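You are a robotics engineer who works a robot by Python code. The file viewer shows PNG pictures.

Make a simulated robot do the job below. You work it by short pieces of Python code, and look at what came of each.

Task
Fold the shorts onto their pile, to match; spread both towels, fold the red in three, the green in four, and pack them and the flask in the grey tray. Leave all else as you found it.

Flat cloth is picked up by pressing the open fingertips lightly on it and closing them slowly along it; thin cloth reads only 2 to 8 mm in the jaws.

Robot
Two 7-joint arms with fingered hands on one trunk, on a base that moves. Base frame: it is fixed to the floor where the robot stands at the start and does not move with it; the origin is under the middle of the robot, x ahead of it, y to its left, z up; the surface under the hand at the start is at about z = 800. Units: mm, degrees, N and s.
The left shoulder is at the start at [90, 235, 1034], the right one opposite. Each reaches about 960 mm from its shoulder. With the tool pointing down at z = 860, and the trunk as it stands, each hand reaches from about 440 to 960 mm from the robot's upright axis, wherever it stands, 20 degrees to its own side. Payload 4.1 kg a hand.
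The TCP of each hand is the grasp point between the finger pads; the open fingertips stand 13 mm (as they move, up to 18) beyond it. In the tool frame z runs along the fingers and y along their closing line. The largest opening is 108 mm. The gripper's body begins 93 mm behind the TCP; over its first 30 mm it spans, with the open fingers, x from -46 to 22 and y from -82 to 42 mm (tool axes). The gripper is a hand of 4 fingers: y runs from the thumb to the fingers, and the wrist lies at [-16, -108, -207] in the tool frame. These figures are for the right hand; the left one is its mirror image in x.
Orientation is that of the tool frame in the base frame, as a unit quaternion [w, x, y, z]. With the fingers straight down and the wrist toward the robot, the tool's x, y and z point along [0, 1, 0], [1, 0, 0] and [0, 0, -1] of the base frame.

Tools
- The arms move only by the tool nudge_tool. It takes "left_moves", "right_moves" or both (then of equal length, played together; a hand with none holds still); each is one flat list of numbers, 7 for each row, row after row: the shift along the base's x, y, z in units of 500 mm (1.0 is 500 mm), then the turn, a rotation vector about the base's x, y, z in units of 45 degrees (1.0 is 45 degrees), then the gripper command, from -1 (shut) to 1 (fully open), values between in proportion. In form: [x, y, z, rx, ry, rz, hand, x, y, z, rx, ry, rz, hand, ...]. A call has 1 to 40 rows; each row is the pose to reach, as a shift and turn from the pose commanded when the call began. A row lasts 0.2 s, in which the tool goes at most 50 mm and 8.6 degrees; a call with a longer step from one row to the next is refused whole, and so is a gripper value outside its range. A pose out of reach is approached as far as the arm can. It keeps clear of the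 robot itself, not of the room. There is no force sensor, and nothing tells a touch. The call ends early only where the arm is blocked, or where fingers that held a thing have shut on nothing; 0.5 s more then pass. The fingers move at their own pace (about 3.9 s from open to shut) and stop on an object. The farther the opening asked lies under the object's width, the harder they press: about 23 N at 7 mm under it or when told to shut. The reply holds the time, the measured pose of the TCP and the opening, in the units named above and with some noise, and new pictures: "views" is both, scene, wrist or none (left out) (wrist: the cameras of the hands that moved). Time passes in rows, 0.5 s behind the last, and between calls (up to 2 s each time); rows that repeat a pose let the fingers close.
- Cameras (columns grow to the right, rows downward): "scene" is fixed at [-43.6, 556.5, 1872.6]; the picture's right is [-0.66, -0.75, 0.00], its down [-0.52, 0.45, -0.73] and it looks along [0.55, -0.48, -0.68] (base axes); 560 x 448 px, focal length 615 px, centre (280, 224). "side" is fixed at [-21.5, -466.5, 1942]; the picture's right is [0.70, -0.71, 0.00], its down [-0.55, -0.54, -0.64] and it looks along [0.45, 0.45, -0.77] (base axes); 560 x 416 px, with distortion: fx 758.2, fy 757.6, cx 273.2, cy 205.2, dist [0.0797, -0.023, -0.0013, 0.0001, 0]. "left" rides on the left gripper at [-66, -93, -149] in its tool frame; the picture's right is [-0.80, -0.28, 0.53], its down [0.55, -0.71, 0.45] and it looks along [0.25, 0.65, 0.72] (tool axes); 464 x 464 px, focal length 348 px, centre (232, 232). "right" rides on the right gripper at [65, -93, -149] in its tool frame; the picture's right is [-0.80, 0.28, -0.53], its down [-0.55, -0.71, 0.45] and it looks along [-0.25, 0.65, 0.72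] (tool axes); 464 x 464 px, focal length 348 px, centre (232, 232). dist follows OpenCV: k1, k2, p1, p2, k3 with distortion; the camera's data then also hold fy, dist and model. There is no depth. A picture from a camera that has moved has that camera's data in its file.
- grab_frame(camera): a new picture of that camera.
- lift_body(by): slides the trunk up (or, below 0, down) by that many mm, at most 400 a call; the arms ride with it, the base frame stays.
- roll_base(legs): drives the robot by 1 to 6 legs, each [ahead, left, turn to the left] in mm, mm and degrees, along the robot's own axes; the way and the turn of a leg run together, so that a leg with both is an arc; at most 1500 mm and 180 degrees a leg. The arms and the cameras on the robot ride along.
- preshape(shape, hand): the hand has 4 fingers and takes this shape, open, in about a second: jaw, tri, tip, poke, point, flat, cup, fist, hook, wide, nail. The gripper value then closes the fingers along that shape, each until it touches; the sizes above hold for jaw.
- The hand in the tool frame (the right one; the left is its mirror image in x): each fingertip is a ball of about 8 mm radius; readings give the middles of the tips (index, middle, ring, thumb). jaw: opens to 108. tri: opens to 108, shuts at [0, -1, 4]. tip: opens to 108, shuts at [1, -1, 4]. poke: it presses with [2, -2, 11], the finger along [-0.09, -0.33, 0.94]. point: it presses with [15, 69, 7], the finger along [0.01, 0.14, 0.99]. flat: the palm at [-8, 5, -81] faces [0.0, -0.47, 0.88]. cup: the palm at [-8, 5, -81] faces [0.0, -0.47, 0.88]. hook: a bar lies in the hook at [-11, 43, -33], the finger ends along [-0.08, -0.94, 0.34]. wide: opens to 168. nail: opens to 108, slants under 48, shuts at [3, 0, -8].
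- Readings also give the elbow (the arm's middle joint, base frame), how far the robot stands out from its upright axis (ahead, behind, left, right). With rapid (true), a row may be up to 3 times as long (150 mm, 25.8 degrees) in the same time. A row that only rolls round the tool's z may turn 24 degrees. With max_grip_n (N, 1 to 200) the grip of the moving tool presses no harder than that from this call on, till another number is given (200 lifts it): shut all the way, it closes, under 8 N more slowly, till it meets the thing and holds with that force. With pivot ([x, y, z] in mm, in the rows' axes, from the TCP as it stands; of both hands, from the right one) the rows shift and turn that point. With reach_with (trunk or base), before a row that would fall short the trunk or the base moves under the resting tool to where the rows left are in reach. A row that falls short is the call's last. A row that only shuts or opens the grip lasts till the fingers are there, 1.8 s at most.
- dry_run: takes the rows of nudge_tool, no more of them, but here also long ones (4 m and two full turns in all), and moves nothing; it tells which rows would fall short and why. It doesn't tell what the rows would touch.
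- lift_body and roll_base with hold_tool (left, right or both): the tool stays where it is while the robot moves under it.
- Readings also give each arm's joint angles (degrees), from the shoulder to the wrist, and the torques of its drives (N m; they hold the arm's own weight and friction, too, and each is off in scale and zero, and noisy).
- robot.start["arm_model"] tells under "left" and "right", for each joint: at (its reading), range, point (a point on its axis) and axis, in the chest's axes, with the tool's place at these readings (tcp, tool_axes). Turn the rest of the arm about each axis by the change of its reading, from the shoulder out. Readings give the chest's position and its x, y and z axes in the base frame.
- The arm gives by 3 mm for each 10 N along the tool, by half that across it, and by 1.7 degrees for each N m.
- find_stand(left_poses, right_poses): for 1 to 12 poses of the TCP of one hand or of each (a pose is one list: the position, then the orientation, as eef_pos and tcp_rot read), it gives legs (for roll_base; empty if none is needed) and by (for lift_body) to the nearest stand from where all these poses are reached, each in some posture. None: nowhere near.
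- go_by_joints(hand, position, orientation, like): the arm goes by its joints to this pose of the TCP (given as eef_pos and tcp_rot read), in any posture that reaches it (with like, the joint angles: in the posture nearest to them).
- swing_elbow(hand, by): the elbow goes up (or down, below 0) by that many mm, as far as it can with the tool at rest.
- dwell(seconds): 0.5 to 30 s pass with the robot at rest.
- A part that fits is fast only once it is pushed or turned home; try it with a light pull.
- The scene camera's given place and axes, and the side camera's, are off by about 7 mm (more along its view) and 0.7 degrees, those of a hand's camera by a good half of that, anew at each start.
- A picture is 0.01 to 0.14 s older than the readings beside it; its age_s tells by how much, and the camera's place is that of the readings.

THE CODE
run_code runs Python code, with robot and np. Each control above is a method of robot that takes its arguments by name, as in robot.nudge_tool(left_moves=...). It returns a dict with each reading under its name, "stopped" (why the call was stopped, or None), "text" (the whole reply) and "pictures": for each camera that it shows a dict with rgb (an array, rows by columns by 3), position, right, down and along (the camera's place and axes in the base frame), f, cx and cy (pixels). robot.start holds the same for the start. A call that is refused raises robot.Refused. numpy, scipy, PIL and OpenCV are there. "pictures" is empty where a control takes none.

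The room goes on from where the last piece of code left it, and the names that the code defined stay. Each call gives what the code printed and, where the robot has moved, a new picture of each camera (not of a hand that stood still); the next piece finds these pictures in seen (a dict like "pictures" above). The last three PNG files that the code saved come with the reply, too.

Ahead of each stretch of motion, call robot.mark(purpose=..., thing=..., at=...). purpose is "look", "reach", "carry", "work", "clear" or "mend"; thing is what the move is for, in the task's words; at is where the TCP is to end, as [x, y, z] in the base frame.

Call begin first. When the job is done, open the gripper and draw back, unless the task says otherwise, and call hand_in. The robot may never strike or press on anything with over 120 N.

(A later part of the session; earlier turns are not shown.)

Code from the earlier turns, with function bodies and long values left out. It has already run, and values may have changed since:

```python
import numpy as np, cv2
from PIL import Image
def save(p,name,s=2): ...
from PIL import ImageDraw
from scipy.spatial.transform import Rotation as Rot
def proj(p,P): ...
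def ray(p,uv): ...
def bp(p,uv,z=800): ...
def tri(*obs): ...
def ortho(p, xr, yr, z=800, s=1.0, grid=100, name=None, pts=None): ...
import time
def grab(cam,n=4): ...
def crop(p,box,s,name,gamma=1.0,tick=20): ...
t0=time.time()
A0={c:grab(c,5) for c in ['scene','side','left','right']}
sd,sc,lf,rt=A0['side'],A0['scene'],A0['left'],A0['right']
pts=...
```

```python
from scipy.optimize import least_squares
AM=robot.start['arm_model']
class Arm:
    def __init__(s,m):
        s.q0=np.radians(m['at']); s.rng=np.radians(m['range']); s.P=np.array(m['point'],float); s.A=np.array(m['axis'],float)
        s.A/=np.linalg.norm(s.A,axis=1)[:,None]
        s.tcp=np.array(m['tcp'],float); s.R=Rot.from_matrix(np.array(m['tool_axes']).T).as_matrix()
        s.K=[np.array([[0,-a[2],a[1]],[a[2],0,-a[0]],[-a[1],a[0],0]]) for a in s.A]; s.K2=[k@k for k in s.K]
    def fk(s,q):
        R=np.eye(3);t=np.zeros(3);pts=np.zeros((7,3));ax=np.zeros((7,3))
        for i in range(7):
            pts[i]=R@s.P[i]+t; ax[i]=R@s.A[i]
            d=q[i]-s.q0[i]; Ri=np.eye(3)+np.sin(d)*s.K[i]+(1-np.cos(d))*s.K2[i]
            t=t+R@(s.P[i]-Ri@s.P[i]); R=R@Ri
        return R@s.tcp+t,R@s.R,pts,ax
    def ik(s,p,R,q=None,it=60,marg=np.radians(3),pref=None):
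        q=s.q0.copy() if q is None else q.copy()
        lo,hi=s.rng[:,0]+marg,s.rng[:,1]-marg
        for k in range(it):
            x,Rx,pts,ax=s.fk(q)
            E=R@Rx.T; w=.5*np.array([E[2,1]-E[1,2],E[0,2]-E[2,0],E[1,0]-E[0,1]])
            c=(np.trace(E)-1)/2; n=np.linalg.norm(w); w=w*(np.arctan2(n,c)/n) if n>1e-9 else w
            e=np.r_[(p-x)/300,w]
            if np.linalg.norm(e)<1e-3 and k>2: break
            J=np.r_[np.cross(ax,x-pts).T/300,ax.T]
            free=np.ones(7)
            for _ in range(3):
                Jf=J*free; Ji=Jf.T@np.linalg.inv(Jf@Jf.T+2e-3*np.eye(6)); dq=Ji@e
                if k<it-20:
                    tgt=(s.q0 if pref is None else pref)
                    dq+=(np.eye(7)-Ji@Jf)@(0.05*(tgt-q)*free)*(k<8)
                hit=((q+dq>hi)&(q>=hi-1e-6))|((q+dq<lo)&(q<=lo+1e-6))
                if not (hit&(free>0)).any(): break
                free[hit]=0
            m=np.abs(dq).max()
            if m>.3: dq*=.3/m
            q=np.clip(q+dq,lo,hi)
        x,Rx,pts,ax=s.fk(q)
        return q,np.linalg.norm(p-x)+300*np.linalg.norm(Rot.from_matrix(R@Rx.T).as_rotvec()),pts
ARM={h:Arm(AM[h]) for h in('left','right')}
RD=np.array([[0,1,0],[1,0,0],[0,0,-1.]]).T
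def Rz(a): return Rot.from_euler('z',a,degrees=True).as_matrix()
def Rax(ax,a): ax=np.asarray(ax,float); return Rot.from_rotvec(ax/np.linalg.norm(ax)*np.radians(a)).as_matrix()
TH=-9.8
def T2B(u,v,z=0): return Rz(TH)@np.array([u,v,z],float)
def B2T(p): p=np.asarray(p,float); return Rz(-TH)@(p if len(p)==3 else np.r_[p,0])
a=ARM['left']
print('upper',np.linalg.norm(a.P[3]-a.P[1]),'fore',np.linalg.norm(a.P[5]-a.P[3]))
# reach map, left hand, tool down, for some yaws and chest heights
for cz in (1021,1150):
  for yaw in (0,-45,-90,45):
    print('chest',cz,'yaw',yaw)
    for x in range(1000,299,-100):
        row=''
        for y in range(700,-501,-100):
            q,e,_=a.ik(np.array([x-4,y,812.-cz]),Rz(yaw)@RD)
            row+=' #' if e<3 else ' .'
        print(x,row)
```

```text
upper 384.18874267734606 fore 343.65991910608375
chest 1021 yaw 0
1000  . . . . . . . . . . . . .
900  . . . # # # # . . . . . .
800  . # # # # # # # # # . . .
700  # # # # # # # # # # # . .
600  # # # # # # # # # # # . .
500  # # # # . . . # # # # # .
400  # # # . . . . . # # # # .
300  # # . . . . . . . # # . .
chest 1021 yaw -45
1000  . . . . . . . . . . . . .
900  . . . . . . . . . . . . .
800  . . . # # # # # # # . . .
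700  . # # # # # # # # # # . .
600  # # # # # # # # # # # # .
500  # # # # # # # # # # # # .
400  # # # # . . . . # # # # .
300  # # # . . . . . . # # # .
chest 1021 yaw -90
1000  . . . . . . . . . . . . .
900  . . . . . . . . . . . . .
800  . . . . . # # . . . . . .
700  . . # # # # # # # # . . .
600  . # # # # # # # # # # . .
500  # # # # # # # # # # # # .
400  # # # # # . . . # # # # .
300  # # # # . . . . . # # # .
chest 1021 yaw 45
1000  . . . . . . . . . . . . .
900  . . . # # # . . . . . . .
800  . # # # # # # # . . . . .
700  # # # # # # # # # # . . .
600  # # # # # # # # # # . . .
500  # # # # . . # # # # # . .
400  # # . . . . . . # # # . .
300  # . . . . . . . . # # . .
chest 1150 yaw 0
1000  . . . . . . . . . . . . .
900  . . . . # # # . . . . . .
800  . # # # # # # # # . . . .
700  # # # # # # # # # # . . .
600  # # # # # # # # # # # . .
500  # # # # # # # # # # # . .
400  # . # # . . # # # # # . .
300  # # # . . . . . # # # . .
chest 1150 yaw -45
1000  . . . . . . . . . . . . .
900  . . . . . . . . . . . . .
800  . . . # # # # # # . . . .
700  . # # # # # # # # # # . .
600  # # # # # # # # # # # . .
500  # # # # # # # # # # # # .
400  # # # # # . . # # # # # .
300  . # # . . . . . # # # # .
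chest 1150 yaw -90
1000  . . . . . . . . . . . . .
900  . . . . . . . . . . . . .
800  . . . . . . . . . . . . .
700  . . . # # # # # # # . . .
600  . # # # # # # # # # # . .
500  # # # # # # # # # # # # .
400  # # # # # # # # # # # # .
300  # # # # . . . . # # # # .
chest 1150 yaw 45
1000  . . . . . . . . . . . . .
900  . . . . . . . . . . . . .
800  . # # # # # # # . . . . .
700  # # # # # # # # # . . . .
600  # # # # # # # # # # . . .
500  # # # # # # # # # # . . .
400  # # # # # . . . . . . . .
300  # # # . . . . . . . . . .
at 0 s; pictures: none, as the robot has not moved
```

```python
def segd(a,b,c,d):
    t=np.linspace(0,1,9)[:,None]; P=a+(b-a)*t; Q=c+(d-c)*t
    return np.linalg.norm(P[:,None]-Q[None],axis=2).min()
def caps(h,q):
    x,R,pts,ax=ARM[h].fk(q); sx=1 if h=='right' else -1
    T=lambda v:x+R@(np.array(v,float)*[sx,1,1])
    return [(pts[1],pts[3],60),(pts[3],pts[5],50),(pts[5]-55*ax[5],pts[5]+55*ax[5],52),(pts[5],T([-12,-20,-100]),45),(T([-10,0,-80]),T([-10,0,-25]),42),(T([65,-93,-149]),T([30,-85,-165]),22)]
def armgap(ql,qr):
    return min(segd(a,b,c,d)-r-s for a,b,r in caps('left',ql) for c,d,s in caps('right',qr))
def bodygap(h,q):
    return min(segd(a,b,np.array([0,0,-250.]),np.array([0,0,300.]))-r-150 for a,b,r in caps(h,q)[1:])
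def tochest(stand,p,R):
    ur,vr,hd,cz=stand; M=Rz(-hd)
    return M@(np.array(p,float)-[ur,vr,cz])-[4,0,0],M@R
def evalpath(stand,path):
    # path: list of {hand:(p,R)} in the table frame
    q={h:None for h in ARM}; worst=0; gap=1e9; ext=0; fl=0
    for w in path:
        for h,(p,R) in w.items():
            pc,Rc=tochest(stand,p,R); q[h],e,pts=ARM[h].ik(pc,Rc,q[h]); worst=max(worst,e)
            if e>5: return None
            ext=max(ext,np.linalg.norm(pts[5]-pts[1])); gap=min(gap,bodygap(h,q[h]))
        if len(w)==2: gap=min(gap,armgap(q['left'],q['right']))
    return round(gap),round(ext)
def foldA(opt,far,roll,yawf=0,yawn=0):
    sg=1 if opt==1 else -1; near='left' if far=='right' else 'right'; path=[]
    for a in (0,45,90,135,180):
        c,s=np.cos(np.radians(a)),np.sin(np.radians(a)); R=Rax([-sg,0,0],roll*a/180)
        path.append({far:([885,-476-sg*170*c,812+150*s],R@Rz(yawf)@RD),near:([470,-469-sg*285*c,812+250*s],R@Rz(yawn)@RD)})
    return path
t0=time.time();res=[]
for far in('left','right'):
  for ur in(30,80):
    for hd in ((-45,-30,-15,0) if far=='left' else (0,15,30,45)):
      for vr in range(-750,-149,100):
        for cz in (1120,1220):
          for opt in (1,2):
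            r=evalpath((ur,vr,hd,cz),foldA(opt,far,45))
            if r: res.append((r,far,opt,ur,vr,hd,cz))
print(time.time()-t0)
for r in sorted(res,key=lambda r:-r[0][0])[:40]: print(r)
print(bp(sc,(450,447),1080),bp(sc,(470,400),1100),bp(sd,(125,415),1080))
```

```text
7.787446022033691
[ 108.2  117.7 1080. ] [ 129.2   51.1 1100. ] [ 130.2  -67.  1080. ]
at 0 s; pictures: none, as the robot has not moved
```

```python
t0=time.time();res=[]
for roll in (0,30):
 for far in('left','right'):
  for ur in(30,80,120):
    for hd in ((-60,-45,-30,-15,0) if far=='left' else (0,15,30,45,60)):
      for vr in range(-750,-149,100):
        for cz in (1120,1220):
          for opt in (1,2):
            r=evalpath((ur,vr,hd,cz),foldA(opt,far,roll))
            if r: res.append((r,roll,far,opt,ur,vr,hd,cz))
print(time.time()-t0,len(res))
for r in sorted(res,key=lambda r:-r[0][0])[:40]: print(r)
```

```text
29.98063564300537 47
((40, 728), 0, 'left', 2, 30, -150, -60, 1120)
((40, 719), 0, 'left', 2, 80, -150, -60, 1220)
((38, 719), 0, 'left', 1, 80, -150, -60, 1220)
((35, 728), 0, 'left', 1, 30, -150, -60, 1120)
((35, 715), 0, 'right', 2, 80, -750, 45, 1120)
((35, 683), 0, 'right', 2, 80, -750, 60, 1220)
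((34, 715), 0, 'right', 1, 80, -750, 45, 1120)
((32, 695), 0, 'left', 2, 80, -150, -60, 1120)
((31, 695), 0, 'left', 1, 80, -150, -60, 1120)
((29, 705), 0, 'left', 1, 80, -250, -45, 1220)
((28, 705), 0, 'left', 2, 80, -250, -45, 1220)
((24, 683), 0, 'right', 1, 80, -750, 60, 1220)
((13, 693), 0, 'right', 2, 30, -750, 60, 1120)
((12, 693), 0, 'right', 1, 30, -750, 60, 1120)
((10, 716), 0, 'left', 2, 30, -250, -45, 1120)
((7, 716), 0, 'left', 1, 30, -250, -45, 1120)
((1, 671), 0, 'left', 1, 120, -150, -60, 1120)
((1, 695), 0, 'left', 2, 120, -150, -60, 1220)
((1, 728), 0, 'left', 1, 120, -150, -45, 1120)
((0, 658), 0, 'right', 2, 80, -750, 60, 1120)
((-1, 671), 0, 'left', 2, 120, -150, -60, 1120)
((-1, 695), 0, 'left', 1, 120, -150, -60, 1220)
((-1, 658), 0, 'right', 1, 80, -750, 60, 1120)
((-1, 728), 30, 'left', 1, 120, -150, -45, 1120)
((-2, 681), 0, 'left', 2, 80, -250, -45, 1120)
((-2, 728), 0, 'left', 2, 120, -150, -45, 1120)
((-3, 657), 0, 'right', 1, 120, -750, 60, 1220)
((-4, 679), 0, 'left', 1, 120, -250, -45, 1220)
((-4, 679), 0, 'left', 2, 120, -250, -45, 1220)
((-4, 690), 0, 'right', 2, 120, -750, 45, 1120)
((-4, 716), 30, 'right', 1, 120, -750, 60, 1120)
((-5, 714), 0, 'right', 1, 120, -750, 45, 1220)
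((-5, 657), 0, 'right', 2, 120, -750, 60, 1220)
((-6, 681), 0, 'left', 1, 80, -250, -45, 1120)
((-6, 690), 0, 'right', 1, 120, -750, 45, 1120)
((-6, 714), 0, 'right', 2, 120, -750, 45, 1220)
((-14, 654), 0, 'left', 2, 120, -250, -45, 1120)
((-14, 632), 0, 'right', 2, 120, -750, 60, 1120)
((-16, 632), 0, 'right', 1, 120, -750, 60, 1120)
((-17, 654), 0, 'left', 1, 120, -250, -45, 1120)
at 0 s; pictures: none, as the robot has not moved
```

```python
def bpu(p,uv,u):
    o,d=ray(p,uv); o=B2T(o); d=B2T(d); return o+d*(u-o[0])/d[0]
for uv in [(490,88),(560,62),(487,72),(560,47)]: print(bpu(sc,uv,1060),bpu(sc,uv,1075))
print(B2T([552,-27,997]))
FL=B2T([552,-27,997])
def obsgap(stand,h,q):
    ur,vr,hd,cz=stand; M=Rz(hd); W=lambda p:M@(p+[4,0,0])+[ur,vr,cz]
    return min(segd(W(a),W(b),np.r_[FL[:2],820],np.r_[FL[:2],975])-r-32 for a,b,r in caps(h,q))
def evalpath(stand,path,verbose=False):
    q={h:None for h in ARM}; gap=1e9; ext=0; fl=1e9; jm=1e9
    for w in path:
        for h,(p,R) in w.items():
            pc,Rc=tochest(stand,p,R); q[h],e,pts=ARM[h].ik(pc,Rc,q[h])
            if verbose: print(h,np.array(p),round(e,1),np.degrees(q[h]))
            if e>5 and not verbose: return None
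            ext=max(ext,np.linalg.norm(pts[5]-pts[1])); gap=min(gap,bodygap(h,q[h])); fl=min(fl,obsgap(stand,h,q[h]))
        if len(w)==2: gap=min(gap,armgap(q['left'],q['right']))
    return round(gap),round(ext),round(fl)
t0=time.time();res=[]
for roll in (0,25):
 for yf,yn in ((-90,-90),(0,-90),(0,0)):
  for ur in(40,90):
    for hd in (-75,-60,-45,-30):
      for vr in range(-300,51,70):
        for cz in (1120,1220):
            r=evalpath((ur,vr,hd,cz),foldA(2,'left',roll,yf,yn))
            if r: res.append((r,roll,yf,yn,ur,vr,hd,cz))
print(time.time()-t0,len(res))
for roll in (0,25):
  for yy in ((-90,-90),(0,-90),(0,0)):
    for r in sorted([r for r in res if r[1]==roll and r[2:4]==yy],key=lambda r:-min(r[0][0],2*(728-r[0][1])))[:5]: print(r)
```

```text
[ 1060.  -1018.2   785. ] [ 1075.  -1037.7   771.4]
[ 1060.  -1365.6   784.1] [ 1075.  -1389.5   770.5]
[1060.  -981.8  855.8] [ 1075.  -1000.9   843.1]
[ 1060.  -1335.4   850.4] [ 1075.  -1358.9   837.6]
[548.5  67.3 997. ]
9.453453540802002 7
((29, 705, 108), 0, 0, 0, 90, -160, -60, 1220)
((30, 714, 55), 0, 0, 0, 40, -160, -60, 1120)
((28, 712, 57), 0, 0, 0, 90, -230, -45, 1220)
((19, 682, 70), 0, 0, 0, 90, -160, -60, 1120)
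((21, 722, 10), 0, 0, 0, 40, -230, -45, 1120)
at 0 s; pictures: none, as the robot has not moved
```

```python
def foldA2(far,roll,yf,yn,angs,pre=0):
    near='left' if far=='right' else 'right'; path=[]
    for a in angs:
        c,s=np.cos(np.radians(a)),np.sin(np.radians(a)); R=Rax([1,0,0],pre+(roll-pre)*a/180)
        path.append({far:([890,-476+175*c,812+150*s],R@Rz(yf)@RD),near:([470,-469+295*c,812+250*s],R@Rz(yn)@RD)})
    return path
for far,yaws,hds in (('left',((-90,-90),(-90,90),(0,-90)),(-60,-45,-30,-15)),('right',((90,90),(90,-90),(0,90),(0,-90)),(15,30,45,60))):
  for yf,yn in yaws:
    for hd in hds:
      for cz in (1170,):
        out=[]
        for angs in ((0,45,80),(100,135,180)):
            ok=[]
            for vr in range(-1100,151,75):
                r=evalpath((80,vr,hd,cz),foldA2(far,30,yf,yn,angs))
                if r and r[0]>10 and r[1]<722 and r[2]>20: ok.append(vr)
            out.append(ok)
        if out[0] or out[1]: print(far,yf,yn,hd,cz,out)
```

```text
left -90 -90 -60 1170 [[], [-425, -350]]
left -90 -90 -45 1170 [[], [-500, -425]]
left -90 -90 -30 1170 [[], [-650, -575]]
left -90 90 -60 1170 [[-200, -125, -50], [-575, -500, -425]]
left -90 90 -45 1170 [[-275, -200, -125], [-650, -575, -500, -425]]
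left -90 90 -30 1170 [[-425, -350, -275, -200], [-650, -575, -500]]
left -90 90 -15 1170 [[-425, -350], [-725]]
left 0 -90 -60 1170 [[25], [-425, -350, -275]]
left 0 -90 -45 1170 [[], [-500, -425, -350]]
left 0 -90 -30 1170 [[], [-650, -575, -425]]
left 0 -90 -15 1170 [[], [-725, -650]]
right 90 90 45 1170 [[-650, -575], []]
right 90 90 60 1170 [[-725, -650], []]
right 90 -90 15 1170 [[-350, -275], []]
right 90 -90 30 1170 [[-425, -350, -275], [-800, -725]]
right 90 -90 45 1170 [[-650, -350], [-950, -875, -800, -725]]
right 90 -90 60 1170 [[-650, -575], [-1025, -950, -875]]
right 0 90 45 1170 [[-725, -650, -575], []]
right 0 90 60 1170 [[-800, -725, -650], [-1100]]
right 0 -90 15 1170 [[-500, -425, -350, -275, -200], [-800, -725, -650, -575]]
right 0 -90 30 1170 [[-425, -350, -275, -200], [-875, -800, -725, -650]]
right 0 -90 45 1170 [[-725, -650, -350, -275], [-1025, -950, -875, -800, -725]]
right 0 -90 60 1170 [[-650, -575], [-1100, -1025, -950, -875]]
at 0 s; pictures: none, as the robot has not moved
```

```python
def foldA3(rf,rn,yf,yn,angs=(0,30,60,90,135,180)):
    path=[]
    for a in angs:
        c,s=np.cos(np.radians(a)),np.sin(np.radians(a))
        path.append({'left':([890,-476+175*c,812+150*s],Rax([1,0,0],rf*a/180)@Rz(yf)@RD),'right':([472,-469+290*c,812+240*s],Rax([1,0,0],rn*a/180)@Rz(yn)@RD)})
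    return path
t0=time.time();res=[]
for rf,rn,yf,yn in ((20,30,-90,90),(20,30,-75,80),(10,30,-90,90)):
  for ur in (70,100):
    for hd in (-55,-45,-35,-25):
      for vr in range(-550,-240,50):
        for cz in (1120,1200,1280):
            r=evalpath((ur,vr,hd,cz),foldA3(rf,rn,yf,yn))
            if r: res.append((r,rf,rn,yf,yn,ur,vr,hd,cz))
print(time.time()-t0,len(res))
for r in sorted(res,key=lambda r:-min(r[0][0],2*(728-r[0][1])))[:25]: print(r)
```

```text
9.793174266815186 36
((57, 695, 76), 20, 30, -75, 80, 100, -400, -35, 1200)
((50, 697, 58), 20, 30, -75, 80, 100, -300, -45, 1120)
((50, 699, 47), 10, 30, -90, 90, 100, -300, -45, 1120)
((43, 693, 63), 20, 30, -75, 80, 70, -350, -45, 1120)
((50, 707, 19), 20, 30, -75, 80, 100, -350, -35, 1120)
((50, 710, 71), 20, 30, -75, 80, 100, -450, -25, 1200)
((39, 710, 28), 10, 30, -90, 90, 100, -350, -35, 1120)
((33, 692, 68), 20, 30, -90, 90, 100, -350, -45, 1120)
((33, 674, 68), 10, 30, -90, 90, 100, -350, -45, 1120)
((70, 712, 102), 20, 30, -75, 80, 100, -300, -45, 1200)
((31, 704, 36), 20, 30, -75, 80, 70, -400, -35, 1120)
((30, 669, 87), 20, 30, -75, 80, 100, -350, -45, 1120)
((30, 679, 35), 20, 30, -75, 80, 100, -400, -35, 1120)
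((79, 715, 89), 10, 30, -90, 90, 100, -300, -45, 1200)
((20, 708, 177), 20, 30, -75, 80, 100, -300, -55, 1120)
((43, 718, 93), 10, 30, -90, 90, 100, -450, -25, 1200)
((19, 686, 42), 10, 30, -90, 90, 100, -400, -35, 1120)
((18, 703, 42), 20, 30, -90, 90, 100, -400, -35, 1120)
((50, 720, 47), 20, 30, -90, 90, 100, -300, -45, 1120)
((16, 694, 33), 20, 30, -75, 80, 100, -450, -25, 1120)
((36, 720, 11), 20, 30, -75, 80, 100, -400, -25, 1120)
((57, 721, 44), 20, 30, -75, 80, 70, -300, -45, 1120)
((14, 712, 53), 10, 30, -90, 90, 70, -400, -35, 1120)
((75, 722, 62), 20, 30, -75, 80, 100, -350, -35, 1200)
((11, 720, 53), 20, 30, -75, 80, 70, -450, -25, 1120)
at 0 s; pictures: none, as the robot has not moved
```

```python
ST={k:v for k,v in robot.start.items() if k!='pictures'}
LOG=[]
def upd(r,show=True):
    ST.update({k:v for k,v in r.items() if k not in('pictures',)}); LOG.append({k:v for k,v in r.items() if k!='pictures'})
    if show:
        print('t',r.get('t'),'stopped',r.get('stopped'),'| base',r.get('robot x, y, heading'),'chest z',r.get('chest position',[0,0,0])[2])
        for h in('left','right'):
            if h+'_eef_pos' in r: print(' ',h,'T',B2T(r[h+'_eef_pos']),'w',r[h+'_grip_width'],'q',r[h+'_joint angles'])
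    return r
def leg_to(u,v,hd,frm=None):
    x,y,h=ST['robot x, y, heading'] if frm is None else frm
    g=T2B(u,v); d=(Rz(-h)@np.array([g[0]-x,g[1]-y,0]))[:2]; th=np.radians((hd+TH-h+180)%360-180)
    if abs(th)>1e-4:
        V=np.array([[np.sin(th),-(1-np.cos(th))],[1-np.cos(th),np.sin(th)]])/th; d=np.linalg.solve(V,d)
    return [float(d[0]),float(d[1]),float(np.degrees(th))]
robot.mark(purpose='reach',thing='shorts',at=[float(x) for x in T2B(890,-301,900)])
r=upd(robot.lift_body(by=160))
lg=leg_to(0,-300,-40); print(lg)
r=upd(robot.roll_base(legs=[lg])); print(r['text'])
print(B2T(ST['robot x, y, heading'][:2]))
```

```text
t 2.4 stopped None | base [-1.6, 1.2, 0.2] chest z 1182.0
  left T [ 562.5  372.4 1166.3] w 107.7 q [67.5, 69.5, -35.7, 123.4, 70.6, -96.0, 62.1]
  right T [ 637.5 -220.8 1261.4] w 107.9 q [76.1, 78.5, -32.5, 117.7, 83.8, -98.4, 54.8]
[82.18458537041573, -299.6128772333479, -50.0]
t 5.5 stopped None | base [-53.2, -297.6, -49.6] chest z 1182.0
  left T [ 648.7 -488.8 1167.1] w 107.7 q [67.6, 69.4, -35.7, 123.3, 70.7, -96.2, 62.1]
  right T [ 245.7 -929.9 1262.1] w 107.9 q [76.2, 78.4, -32.5, 117.7, 83.9, -98.5, 54.8]
t: 5.5
left_eef_pos: [556.0, -592.1, 1167.1]
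left_tcp_rot: [-0.001, 0.939, 0.344, 0.001]
left_grip_width: 107.7
left_shape: jaw
left_fingertips: [[-9.2, 61.6, 4.0], [10.0, 62.2, 4.1], [27.3, 60.7, 0.3], [7.6, -61.0, 1.9]]
left_joint angles: [67.6, 69.4, -35.7, 123.3, 70.7, -96.2, 62.1]
left_joint torques: [17.31, 6.89, 9.03, -0.89, -1.23, 0.32, -0.02]
left_elbow: [571.0, -202.0, 1213.0]
right_eef_pos: [83.8, -958.1, 1262.1]
right_tcp_rot: [-0.001, 0.938, 0.345, 0.001]
right_grip_width: 107.9
right_shape: jaw
right_fingertips: [[8.9, 61.3, 4.5], [-10.4, 62.0, 4.3], [-28.9, 62.0, 0.1], [-6.8, -61.5, 2.4]]
right_joint angles: [76.2, 78.4, -32.5, 117.7, 83.9, -98.5, 54.8]
right_joint torques: [17.98, 7.44, 8.64, -0.97, -1.37, 0.52, 0.21]
right_elbow: [-283.0, -877.0, 1274.0]
trunk travel left (down, up): [-689.0, 251.0]
robot x, y, heading: [-53.2, -297.6, -49.6]
stands out: [700.0, 290.0, 610.0, 630.0]
chest position: [-47.7, -301.3, 1182.0]
chest axes: [[0.6481, -0.7615, -0.0041], [0.7615, 0.6481, 0.0008], [0.0021, -0.0036, 1.0]]
[  -1.8 -302.3    0. ]
at 6 s; pictures: scene, right, left, side
```

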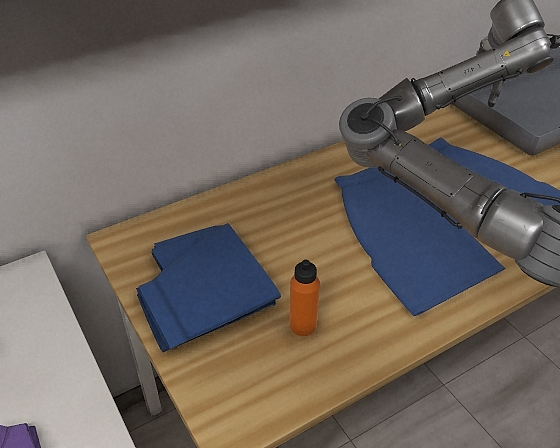

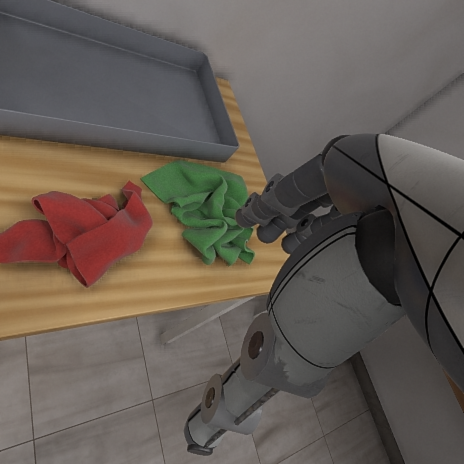

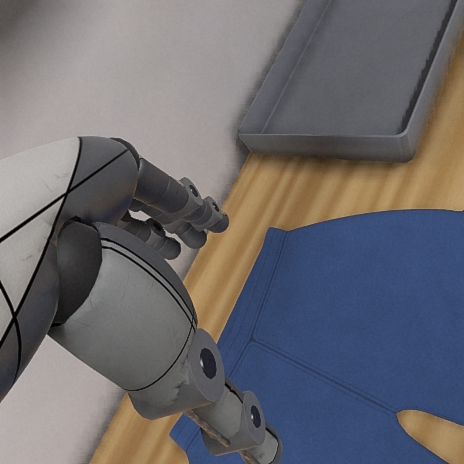

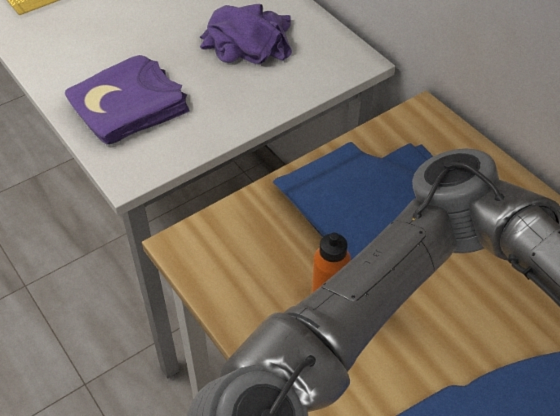

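```python
A1={c:grab(c,4) for c in ['scene','side','left','right']}
def toT(p):
    q=dict(p)
    for k in('position','right','down','along'): q[k]=Rz(-TH)@np.asarray(p[k],float)
    return q
ortho(toT(A1['right']),(200,1200),(-2000,-600),s=0.9,name='o1.png')
ortho(toT(A1['left']),(300,1200),(-1500,-200),s=0.9,name='o2.png')
ortho(toT(A1['scene']),(300,1200),(-1100,450),s=0.9,name='o3.png')
```

```text
at 6 s; pictures: o1.png, o2.png, o3.png
```

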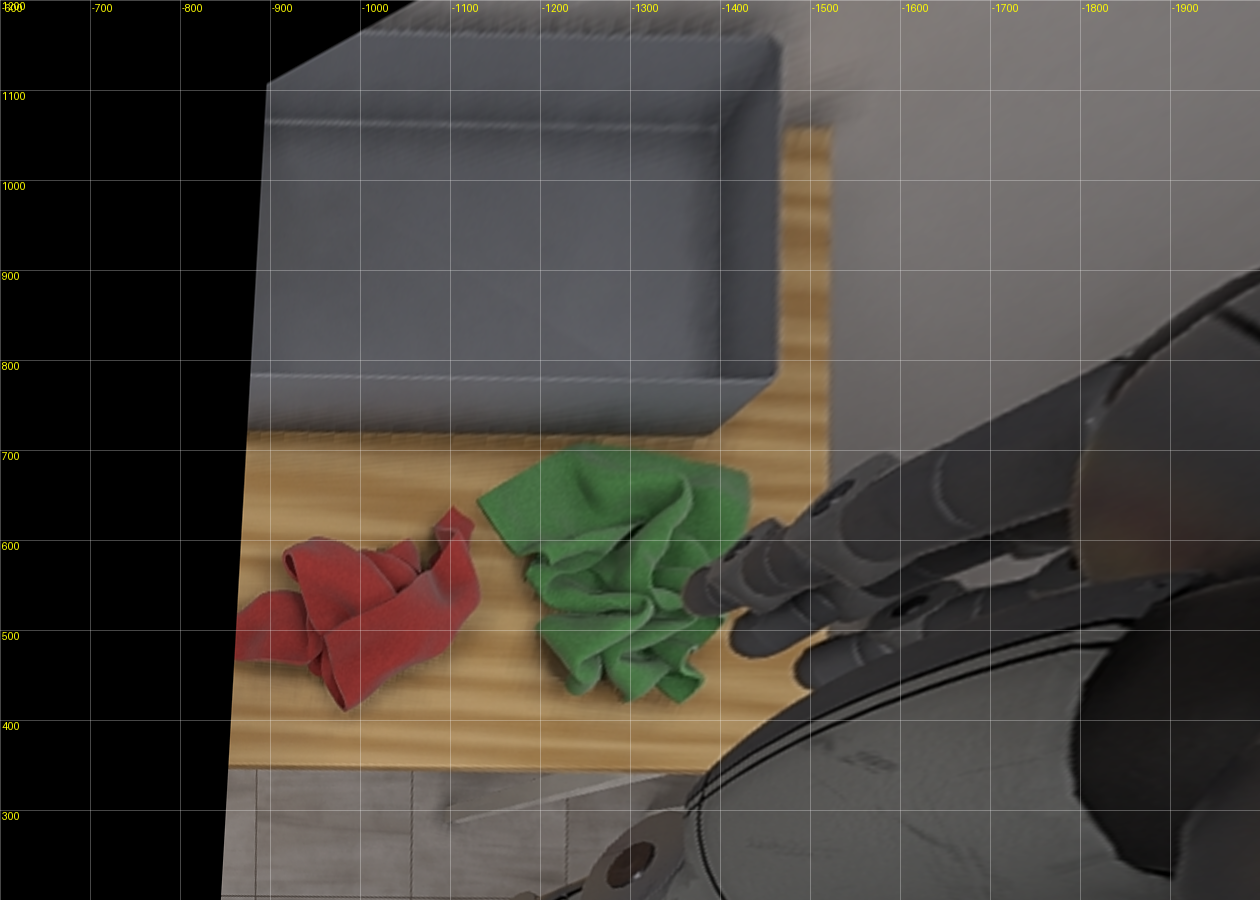

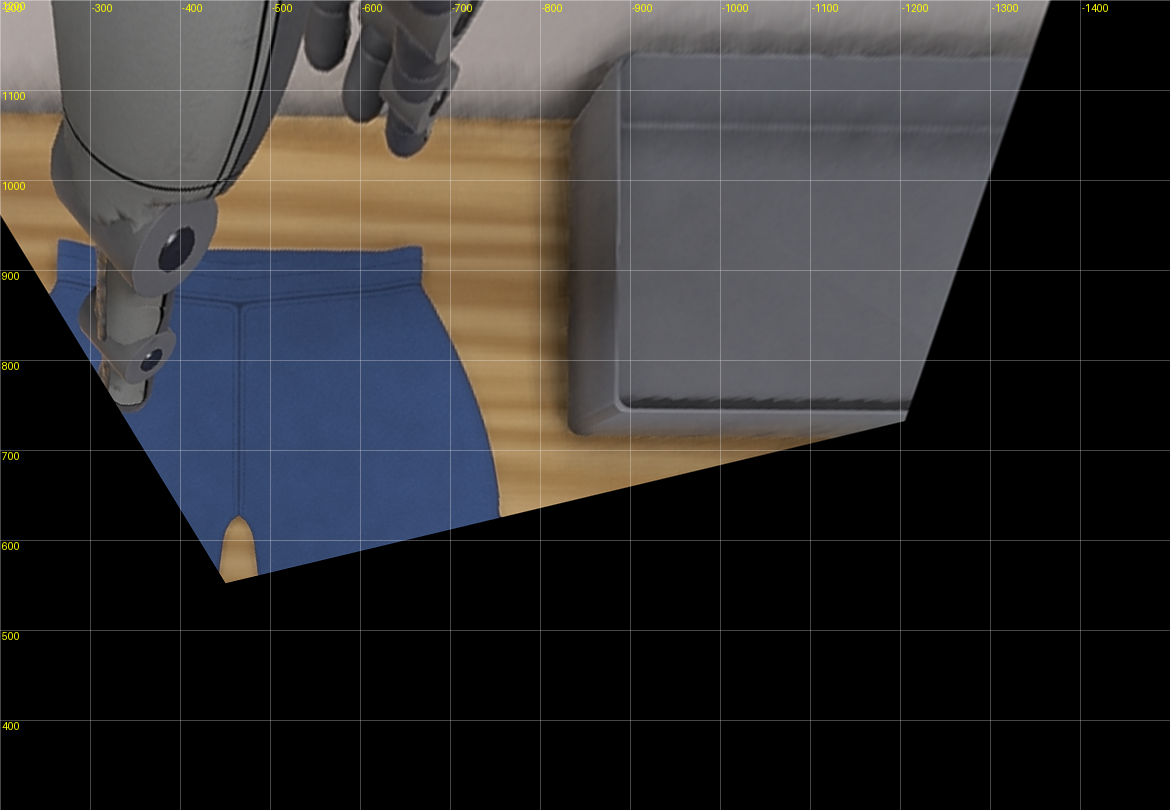

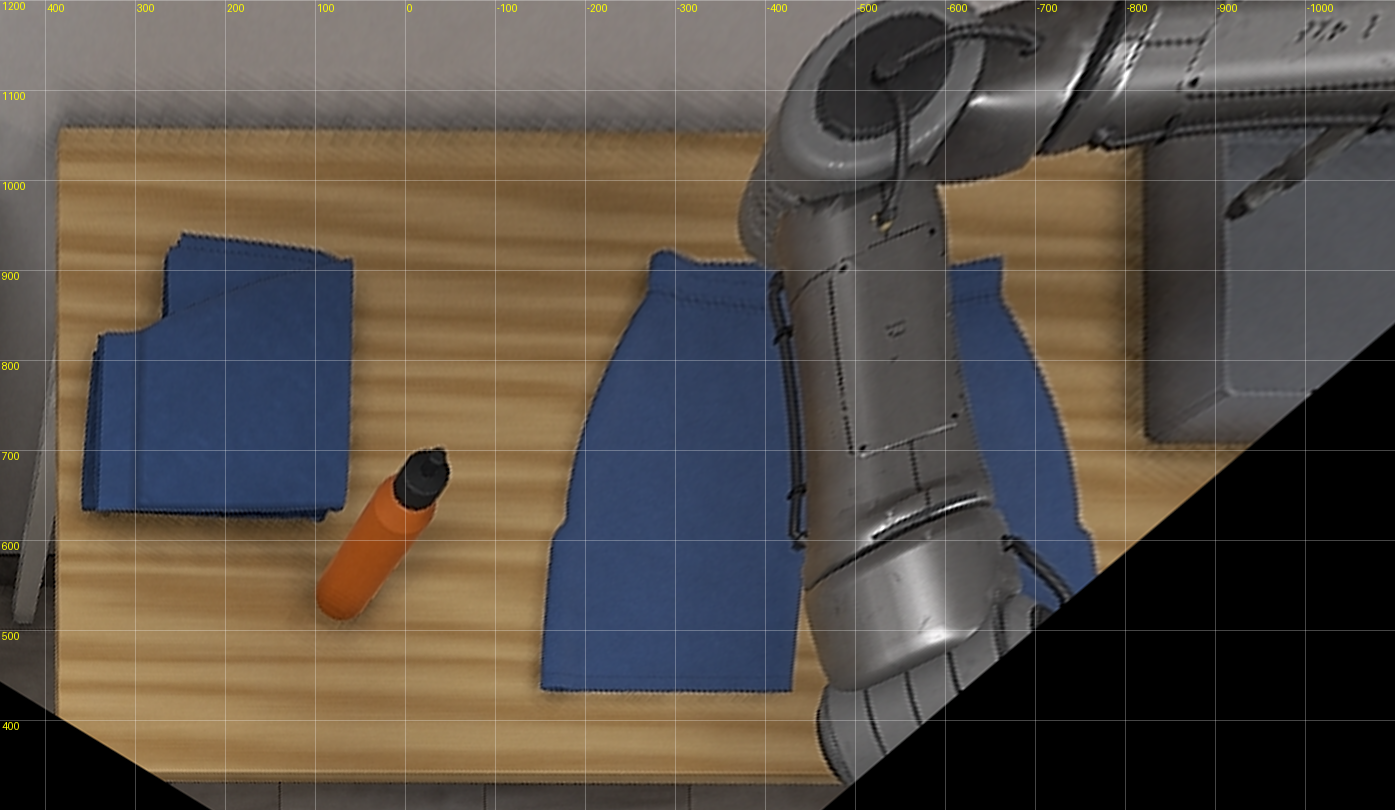

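```python
def sheet(items,name,half=14,s=8,cols=5,gamma=0.7):
    # items: (label,pic,(u,v)) -> zoomed patches with a cross at the guess
    n=len(items); rows=(n+cols-1)//cols; W=2*half*s
    out=Image.new('RGB',(cols*(W+4),rows*(W+4)))
    for i,(lab,p,(u,v)) in enumerate(items):
        a=(255*(p['rgb']/255.)**gamma).astype(np.uint8)
        M=np.array([[1/s,0,u-half-.5+.5/s],[0,1/s,v-half-.5+.5/s]])
        im=Image.fromarray(cv2.warpAffine(a,M,(W,W),flags=cv2.INTER_CUBIC|cv2.WARP_INVERSE_MAP))
        D=ImageDraw.Draw(im); c=W/2
        for d in(-1,1):
            D.line([(c+d*6,c),(c+d*22,c)],fill=(255,0,0)); D.line([(c,c+d*6),(c,c+d*22)],fill=(255,0,0))
        D.point([(c,c)],fill=(255,0,0)); D.text((3,3),'%s %.1f %.1f'%(lab,u,v),fill=(255,255,0))
        out.paste(im,((i%cols)*(W+4),(i//cols)*(W+4)))
    out.save(name)
V={'sc0':A0['scene'],'sc1':A1['scene'],'sd0':A0['side'],'sd1':A1['side'],'l0':A0['left'],'l1':A1['left'],'r0':A0['right'],'r1':A1['right']}
OBS={
'pWn':{'sd0':(273.4,182),'l0':(352.3,289),'sc1':(169.5,346)},
'pWf':{'sd0':(351,142),'l0':(305,154.6),'sc1':(138.5,287)},
'pH1':{'sd0':(410.3,143.2),'l0':(334,85.5),'sc1':(151.7,249.5)},
'pH2':{'sd0':(421.5,144.4),'l0':(340,74.5),'sc1':(154.3,243.5)},
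'pFf':{'sd0':(474.4,206.6),'sc1':(227.7,223),'r0':(70,111)},
'tFL':{'sd0':(428,91),'l0':(251,84),'sc1':(86,234.5)},
'wFR':{'sd0':(395,65.5),'l0':(206.5,115),'sc1':(45,250)},
'wL':{'sc0':(334.3,179),'r0':(236,253),'l1':(169,434)},
'wR':{'sc0':(441,137.3),'r0':(388,392),'l1':(270,227)},
'crotch':{'sc0':(460.5,217.5),'l1':(396.5,413.5)},
'seam':{'sc0':(403.5,170),'l1':(252,340)},
'notch':{'sc0':(371.7,259),'r0':(66,365),'sd1':(466,385.5)},
}
sheet([(k+' '+c,V[c],uv) for k,o in OBS.items() for c,uv in o.items()],'c1.png',cols=6)
tips=[]
for h,c in(('left','l1'),('right','r1')):
    R=Rot.from_quat(np.roll(ST[h+'_tcp_rot'],-1)).as_matrix()
    for i,f in enumerate(ST[h+'_fingertips']):
        tips.append((h+str(i),V[c],tuple(proj(V[c],ST[h+'_eef_pos']+R@np.array(f)))))
sheet(tips,'c2.png',half=30,s=5,cols=4,gamma=0.6)
```

```text
at 6 s; pictures: c1.png, c2.png
```

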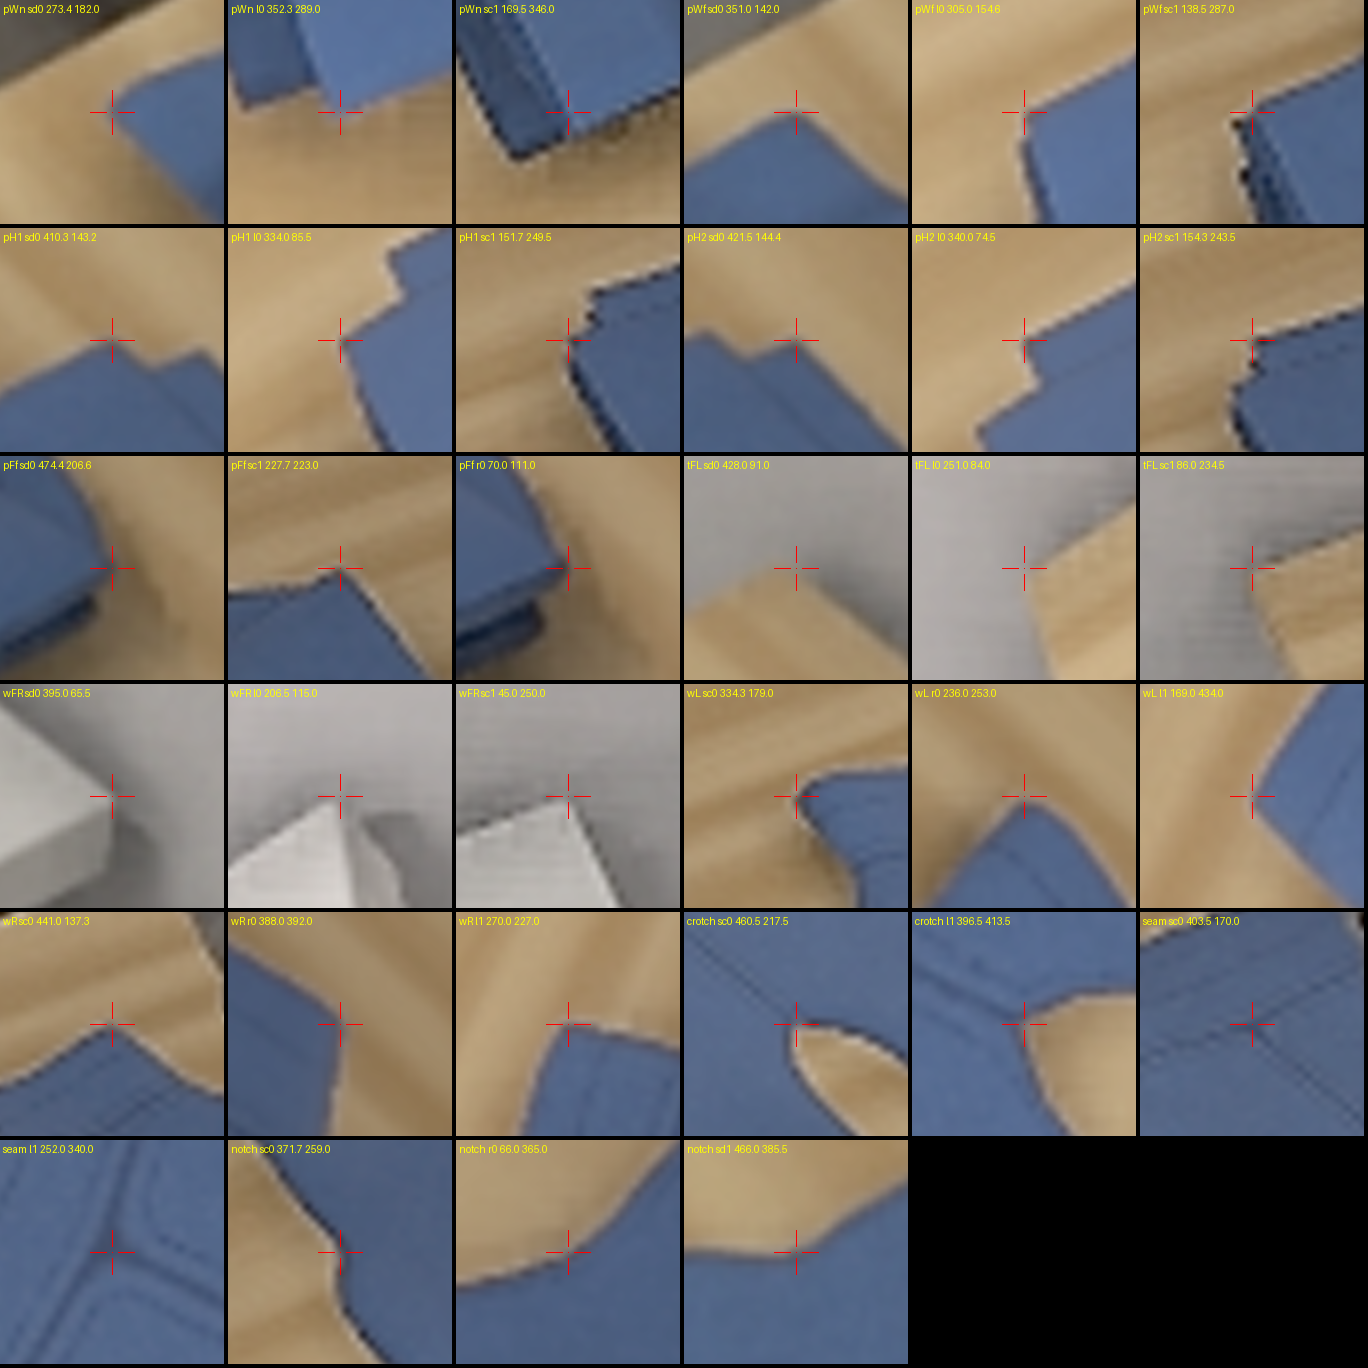

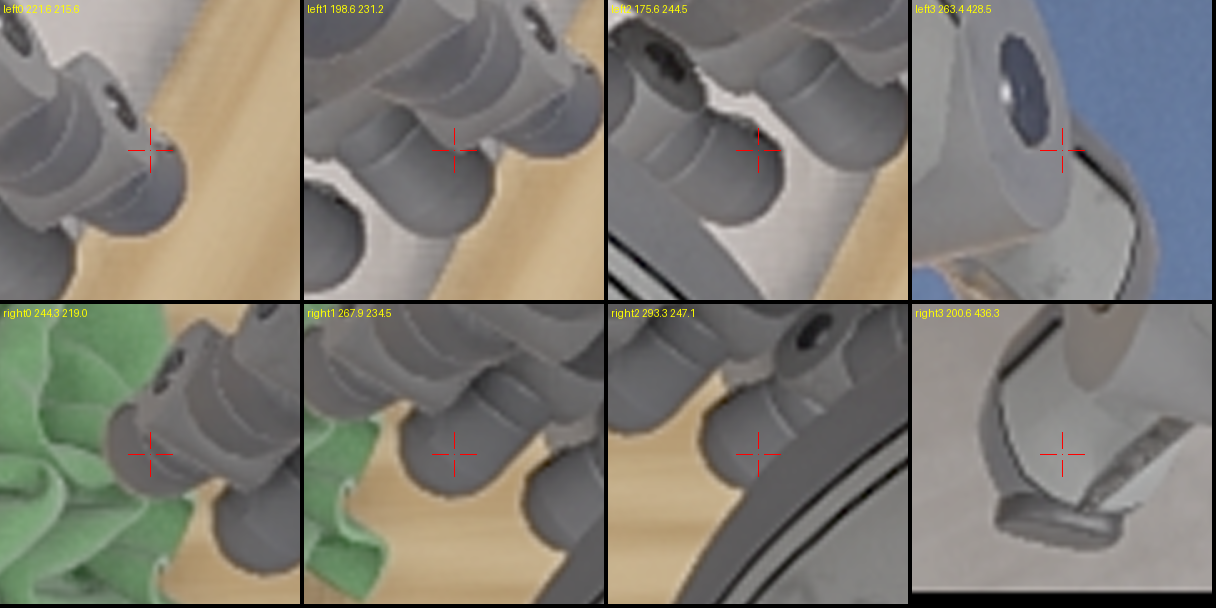

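```python
CAL={c:np.zeros(6) for c in('scene','side','left','right')}
VC={'sc0':'scene','sc1':'scene','sd0':'side','sd1':'side','l0':'left','l1':'left','r0':'right','r1':'right'}
def cal(p,cam,x=None):
    x=CAL[cam] if x is None else x
    M=np.array([p['right'],p['down'],p['along']],float).T
    U,_,Vt=np.linalg.svd(M); M=U@Vt
    M2=M@Rot.from_rotvec(np.radians(x[3:])).as_matrix()
    q=dict(p); q['position']=np.asarray(p['position'],float)+M@x[:3]; q['right'],q['down'],q['along']=M2.T
    return q
KNOWN=[]
for h,c,uvs in(('left','l1',[(217.8,221.8),(195.4,237.4),(169.6,248.5)]),('right','r1',[(246.7,216.6),(268.3,231.9),(292.7,243.1)])):
    R=Rot.from_quat(np.roll(ST[h+'_tcp_rot'],-1)).as_matrix()
    for f,uv in zip(ST[h+'_fingertips'],uvs): KNOWN.append((c,ST[h+'_eef_pos']+R@np.array(f),uv,1.8))
OBS['tFL']['l0']=(251.3,84.5); OBS['wFR']['l0']=(206.2,115.3)
ONPL={'tFL':(0,1),'crotch':(2,1.5),'seam':(2,1.5),'notch':(2,1.5),'wR':(4,3)}
def BA(ztp=(800,6)):
    cams=list(CAL); keys=list(OBS)
    X0=[tri(*[(V[c],uv) for c,uv in OBS[k].items()])[0] for k in keys]
    sig={'scene':[4,4,8,.45,.45,.45],'side':[4,4,8,.45,.45,.45],'left':[2.3,2.3,4,.27,.27,.27],'right':[2.3,2.3,4,.27,.27,.27]}
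    def f(x):
        C={c:x[6*i:6*i+6] for i,c in enumerate(cams)}; zt=x[24]; X=x[25:].reshape(-1,3); r=[]
        PV={v:cal(V[v],VC[v],C[VC[v]]) for v in V}
        for c in cams: r+=list(C[c]/sig[c])
        r.append((zt-ztp[0])/ztp[1])
        for k,P in zip(keys,X):
            for v,uv in OBS[k].items(): r+=list((proj(PV[v],P)-uv)/(0.6 if v[0]=='s' else 0.9))
            if k in ONPL: r.append((P[2]-zt-ONPL[k][0])/ONPL[k][1])
        for v,P,uv,s in KNOWN: r+=list((proj(PV[v],P)-uv)/s)
        return np.array(r)
    s=least_squares(f,np.r_[np.zeros(24),800,np.ravel(X0)],loss='soft_l1',f_scale=2)
    cov=np.linalg.inv(s.jac.T@s.jac)
    for i,c in enumerate(cams): CAL[c]=s.x[6*i:6*i+6]; print(c,np.round(CAL[c],2).tolist())
    print('zt',s.x[24],'+-',cov[24,24]**.5,'rms',np.sqrt(np.mean(s.fun**2)))
    PT={k:P for k,P in zip(keys,s.x[25:].reshape(-1,3))}
    for k,P in PT.items(): print(k,B2T(P),[np.round(proj(cal(V[v],VC[v]),P)-uv,1).tolist() for v,uv in OBS[k].items()])
    return PT
PT=BA()
def CT(p,cam): return toT(cal(p,cam))
scT=CT(A0['scene'],'scene')
for k,v in pts.items(): print(k,bp(scT,v,800))
```

```text
scene [2.25, -0.7, 7.14, 0.36, 0.04, 0.18]
side [-0.41, 0.29, -2.93, -0.06, -0.05, 0.73]
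left [1.48, -2.59, 4.61, 0.23, 0.22, -0.23]
right [-0.39, 2.37, -4.26, 0.17, -0.12, -0.14]
zt 800.5302807384961 +- 3.1227779968888827 rms 0.5805867042273964
pWn [626.3 336.1 829. ] [[0.2, -0.5], [-0.3, -0.5], [0.9, 1.1]]
pWf [816.9 329.2 828.4] [[-0.0, 0.2], [0.0, 0.9], [-0.1, -0.9]]
pH1 [914.2 257.5 824.4] [[-0.1, 0.1], [0.1, 0.0], [-0.2, -0.2]]
pH2 [932.6 243.4 821.5] [[-0.1, 0.1], [0.0, -0.0], [-0.1, -0.1]]
pFf [896.8  60.1 826.9] [[0.4, -0.2], [0.3, 0.5], [-0.3, -0.3]]
tFL [1073.8  370.9  800.3] [[-0.3, -0.4], [0.7, -0.2], [-0.0, -0.1]]
wFR [1069.3  474.4  803.2] [[0.1, 0.4], [-0.8, -0.2], [0.0, -0.0]]
wL [ 921.3 -280.8  810.5] [[-0.4, -0.4], [0.4, -0.1], [1.0, 0.4]]
wR [ 920.2 -673.5  804.7] [[0.4, 0.2], [-0.0, -0.4], [-0.2, -0.0]]
crotch [ 627.2 -472.9  802.4] [[0.1, -0.0], [-0.1, 0.1]]
seam [ 856.4 -473.5  803.3] [[-0.2, 0.5], [0.0, -0.4]]
notch [ 630.9 -186.2  802.5] [[-0.6, -0.5], [0.0, 0.2], [-0.2, 0.3]]
waistL [ 929.9 -288.9  800. ]
waistR [ 926.2 -678.5  800. ]
hemL_out [ 443.  -161.2  800. ]
hemL_in [ 440.3 -439.   800. ]
hemR_in [ 439.8 -507.8  800. ]
crotch [ 629.  -474.8  800. ]
wmid [ 861.  -478.6  800. ]
at 6 s; pictures: none, as the robot has not moved
```

```python
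from scipy.spatial.transform import Slerp
from scipy.interpolate import PchipInterpolator
MB=Rz(TH)
CMD={}
def meas(h):
    return MB.T@np.array(ST[h+'_eef_pos']),MB.T@Rot.from_quat(np.roll(ST[h+'_tcp_rot'],-1)).as_matrix()
def sync(keepw=True):
    for h in('left','right'):
        p,R=meas(h); CMD[h]=[p,R,CMD[h][2] if (h in CMD and keepw) else 108.]
def tipsT(h):
    p,R=meas(h); return np.array([p+R@np.array(f) for f in ST[h+'_fingertips']])
def ang(R1,R2): return np.degrees(np.linalg.norm(Rot.from_matrix(R1@R2.T).as_rotvec()))
def rows_of(h,seq):
    p0,R0,_=CMD[h]; out=[]
    for p,R,w in seq:
        out+=list(MB@(np.asarray(p,float)-p0)/500)+list(MB@Rot.from_matrix(R@R0.T).as_rotvec()/np.radians(45))+[float(np.clip(w/54-1,-1,1))]
    return [float(x) for x in out]
def dense(h,wps,start=None):
    # smooth curve through waypoints (p,R,w); None keeps the last
    cur=list(CMD[h] if start is None else start); L=[cur]
    for w in wps:
        w=list(w)+[None]*(3-len(w)); cur=[np.asarray(w[0],float) if w[0] is not None else cur[0],w[1] if w[1] is not None else cur[1],w[2] if w[2] is not None else cur[2]]; L.append(cur)
    return L
def plan(W,step=40,rstep=7,wstep=5.5,n=None,ease=True):
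    # W: {hand:[waypoints]} with equal counts; both hands pass their waypoints together
    L={h:dense(h,w) for h,w in W.items()}; m=len(next(iter(L.values())))
    d=np.array([max(max(np.linalg.norm(l[i+1][0]-l[i][0])/step,ang(l[i+1][1],l[i][1])/rstep,abs(l[i+1][2]-l[i][2])/wstep) for l in L.values()) for i in range(m-1)])+1e-3
    s=np.r_[0,np.cumsum(d)]; N=n or max(1,int(np.ceil(s[-1]+(1 if ease and s[-1]>2 else 0))))
    while True:
        wts=np.ones(N)
        if ease and N>3: wts[0]=wts[-1]=.5
        t=np.minimum(np.cumsum(wts)/wts.sum()*s[-1],s[-1]); out={}; ok=True
        for h,l in L.items():
            P=PchipInterpolator(s,np.array([a[0] for a in l]))(t) if m>2 else l[0][0]+np.outer(t/s[-1],l[1][0]-l[0][0])
            Rr=Slerp(s,Rot.from_matrix(np.array([a[1] for a in l])))(t).as_matrix(); w=np.interp(t,s,[a[2] for a in l])
            out[h]=list(zip(P,Rr,w)); q=[l[0]]+out[h]
            if max(np.linalg.norm(b[0]-a[0]) for a,b in zip(q,q[1:]))>48.5 or max(ang(b[1],a[1]) for a,b in zip(q,q[1:]))>8.4: ok=False
        if ok: return out
        N+=1
def dry(seq):
    r=robot.dry_run(**{h+'_moves':rows_of(h,s) for h,s in seq.items()}); print(r['text']); return r
def run(seq,show=True,**kw):
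    n=len(next(iter(seq.values()))); i=0
    while i<n:
        j=min(n,i+40)
        for k in range(i+1,j+1):
            if any(ang(s[k-1][1],CMD[h][1])>170 for h,s in seq.items()): j=k-1; break
        r=robot.nudge_tool(**{h+'_moves':rows_of(h,s[i:j]) for h,s in seq.items()},**kw); upd(r,False)
        for h,s in seq.items(): CMD[h]=[np.array(s[j-1][0],float),s[j-1][1],float(s[j-1][2])]
        bad=r['stopped'] or 'short' in r['text']
        if bad:
            print('!!',r['stopped'],'|',[l for l in r['text'].split('\n') if 'short' in l]); break
        i=j
    if show: rep(list(seq))
    return r
def rep(hs=('left','right')):
    print('t',ST['t'],'chest z',ST['chest position'][2])
    for h in hs:
        p,R=meas(h); print(' ',h,p,'err',p-CMD[h][0],'%.1fdeg'%ang(R,CMD[h][1]),'w',ST[h+'_grip_width'],'q',np.round(ST[h+'_joint angles']),'elb',B2T(ST[h+'_elbow']))
def mark(purpose,thing,at): robot.mark(purpose=purpose,thing=thing,at=[float(x) for x in MB@np.asarray(at,float)])
def YD(yaw): return Rz(yaw)@RD
sync(False)
r=upd(robot.roll_base(legs=[[115,0,0]])); sync()
print(B2T(ST['robot x, y, heading'][:2]))
def foldseq(a,rf,rn,yf,yn):
    c,s=np.cos(np.radians(a)),np.sin(np.radians(a))
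    return ([893,-473+150*c,815+125*s],Rax([1,0,0],rf*a/180)@YD(yf),48),([472,-473+270*c,815+230*s],Rax([1,0,0],rn*a/180)@YD(yn),48)
for yf,yn,rf,rn in((-90,90,30,40),(-80,85,30,40),(-80,85,20,30)):
    Ls=[([850,-400,1000],YD(-65),80),([893,-320,860],YD(yf),48)]; Rs=[([450,-560,1050],YD(30),80),([472,-200,860],YD(yn),48)]
    for a in (0,30,60,90,120,150,180):
        l,r_=foldseq(a,rf,rn,yf,yn); Ls.append(l); Rs.append(r_)
    print(yf,yn,rf,rn); dry({'left':[(np.array(p,float),R,w) for p,R,w in Ls],'right':[(np.array(p,float),R,w) for p,R,w in Rs]})
```

```text
t 7.3 stopped None | base [25.0, -385.2, -49.6] chest z 1182.0
  left T [ 737.9 -563.8 1166.1] w 107.7 q [67.6, 69.4, -35.7, 123.2, 70.7, -96.2, 62.1]
  right T [  334.3 -1004.1  1261.4] w 107.9 q [76.3, 78.4, -32.5, 117.6, 83.9, -98.5, 54.8]
[  90.2 -375.3    0. ]
-90 90 30 40
right hand would fall short: row 2, 3, 4 (row 2: the arm would meet the robot's body; short by 34.0 mm and 5.0 degrees; another posture of the arm reaches the last pose; with reach_with the robot looks for a place from which the rows are in reach)
left fingertips at the last pose, as now bent (base frame): [[755.0, -812.0, 783.0], [773.0, -816.0, 782.0], [791.0, -821.0, 786.0], [788.0, -712.0, 845.0]]
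right fingertips at the last pose, as now bent (base frame): [[336.0, -760.0, 853.0], [355.0, -763.0, 854.0], [373.0, -768.0, 857.0], [336.0, -856.0, 776.0]]
-80 85 30 40
right hand would fall short: row 2, 3, 4 (row 2: the arm would meet the robot's body; short by 31.0 mm and 4.0 degrees; another posture of the arm reaches the last pose; with reach_with the robot looks for a place from which the rows are in reach)
left fingertips at the last pose, as now bent (base frame): [[765.0, -815.0, 782.0], [784.0, -816.0, 784.0], [802.0, -818.0, 789.0], [778.0, -710.0, 845.0]]
right fingertips at the last pose, as now bent (base frame): [[342.0, -761.0, 853.0], [360.0, -764.0, 853.0], [377.0, -771.0, 855.0], [331.0, -855.0, 776.0]]
-80 85 20 30
right hand would fall short: row 2, 3, 4 (row 2: the arm would meet the robot's body; short by 31.0 mm and 4.0 degrees; another posture of the arm reaches the last pose; with reach_with the robot looks for a place from which the rows are in reach)
left fingertips at the last pose, as now bent (base frame): [[764.0, -820.0, 792.0], [783.0, -821.0, 793.0], [801.0, -822.0, 798.0], [779.0, -706.0, 836.0]]
right fingertips at the last pose, as now bent (base frame): [[343.0, -755.0, 844.0], [361.0, -759.0, 844.0], [378.0, -765.0, 846.0], [330.0, -862.0, 784.0]]
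at 7 s; pictures: scene, right, left, side
```

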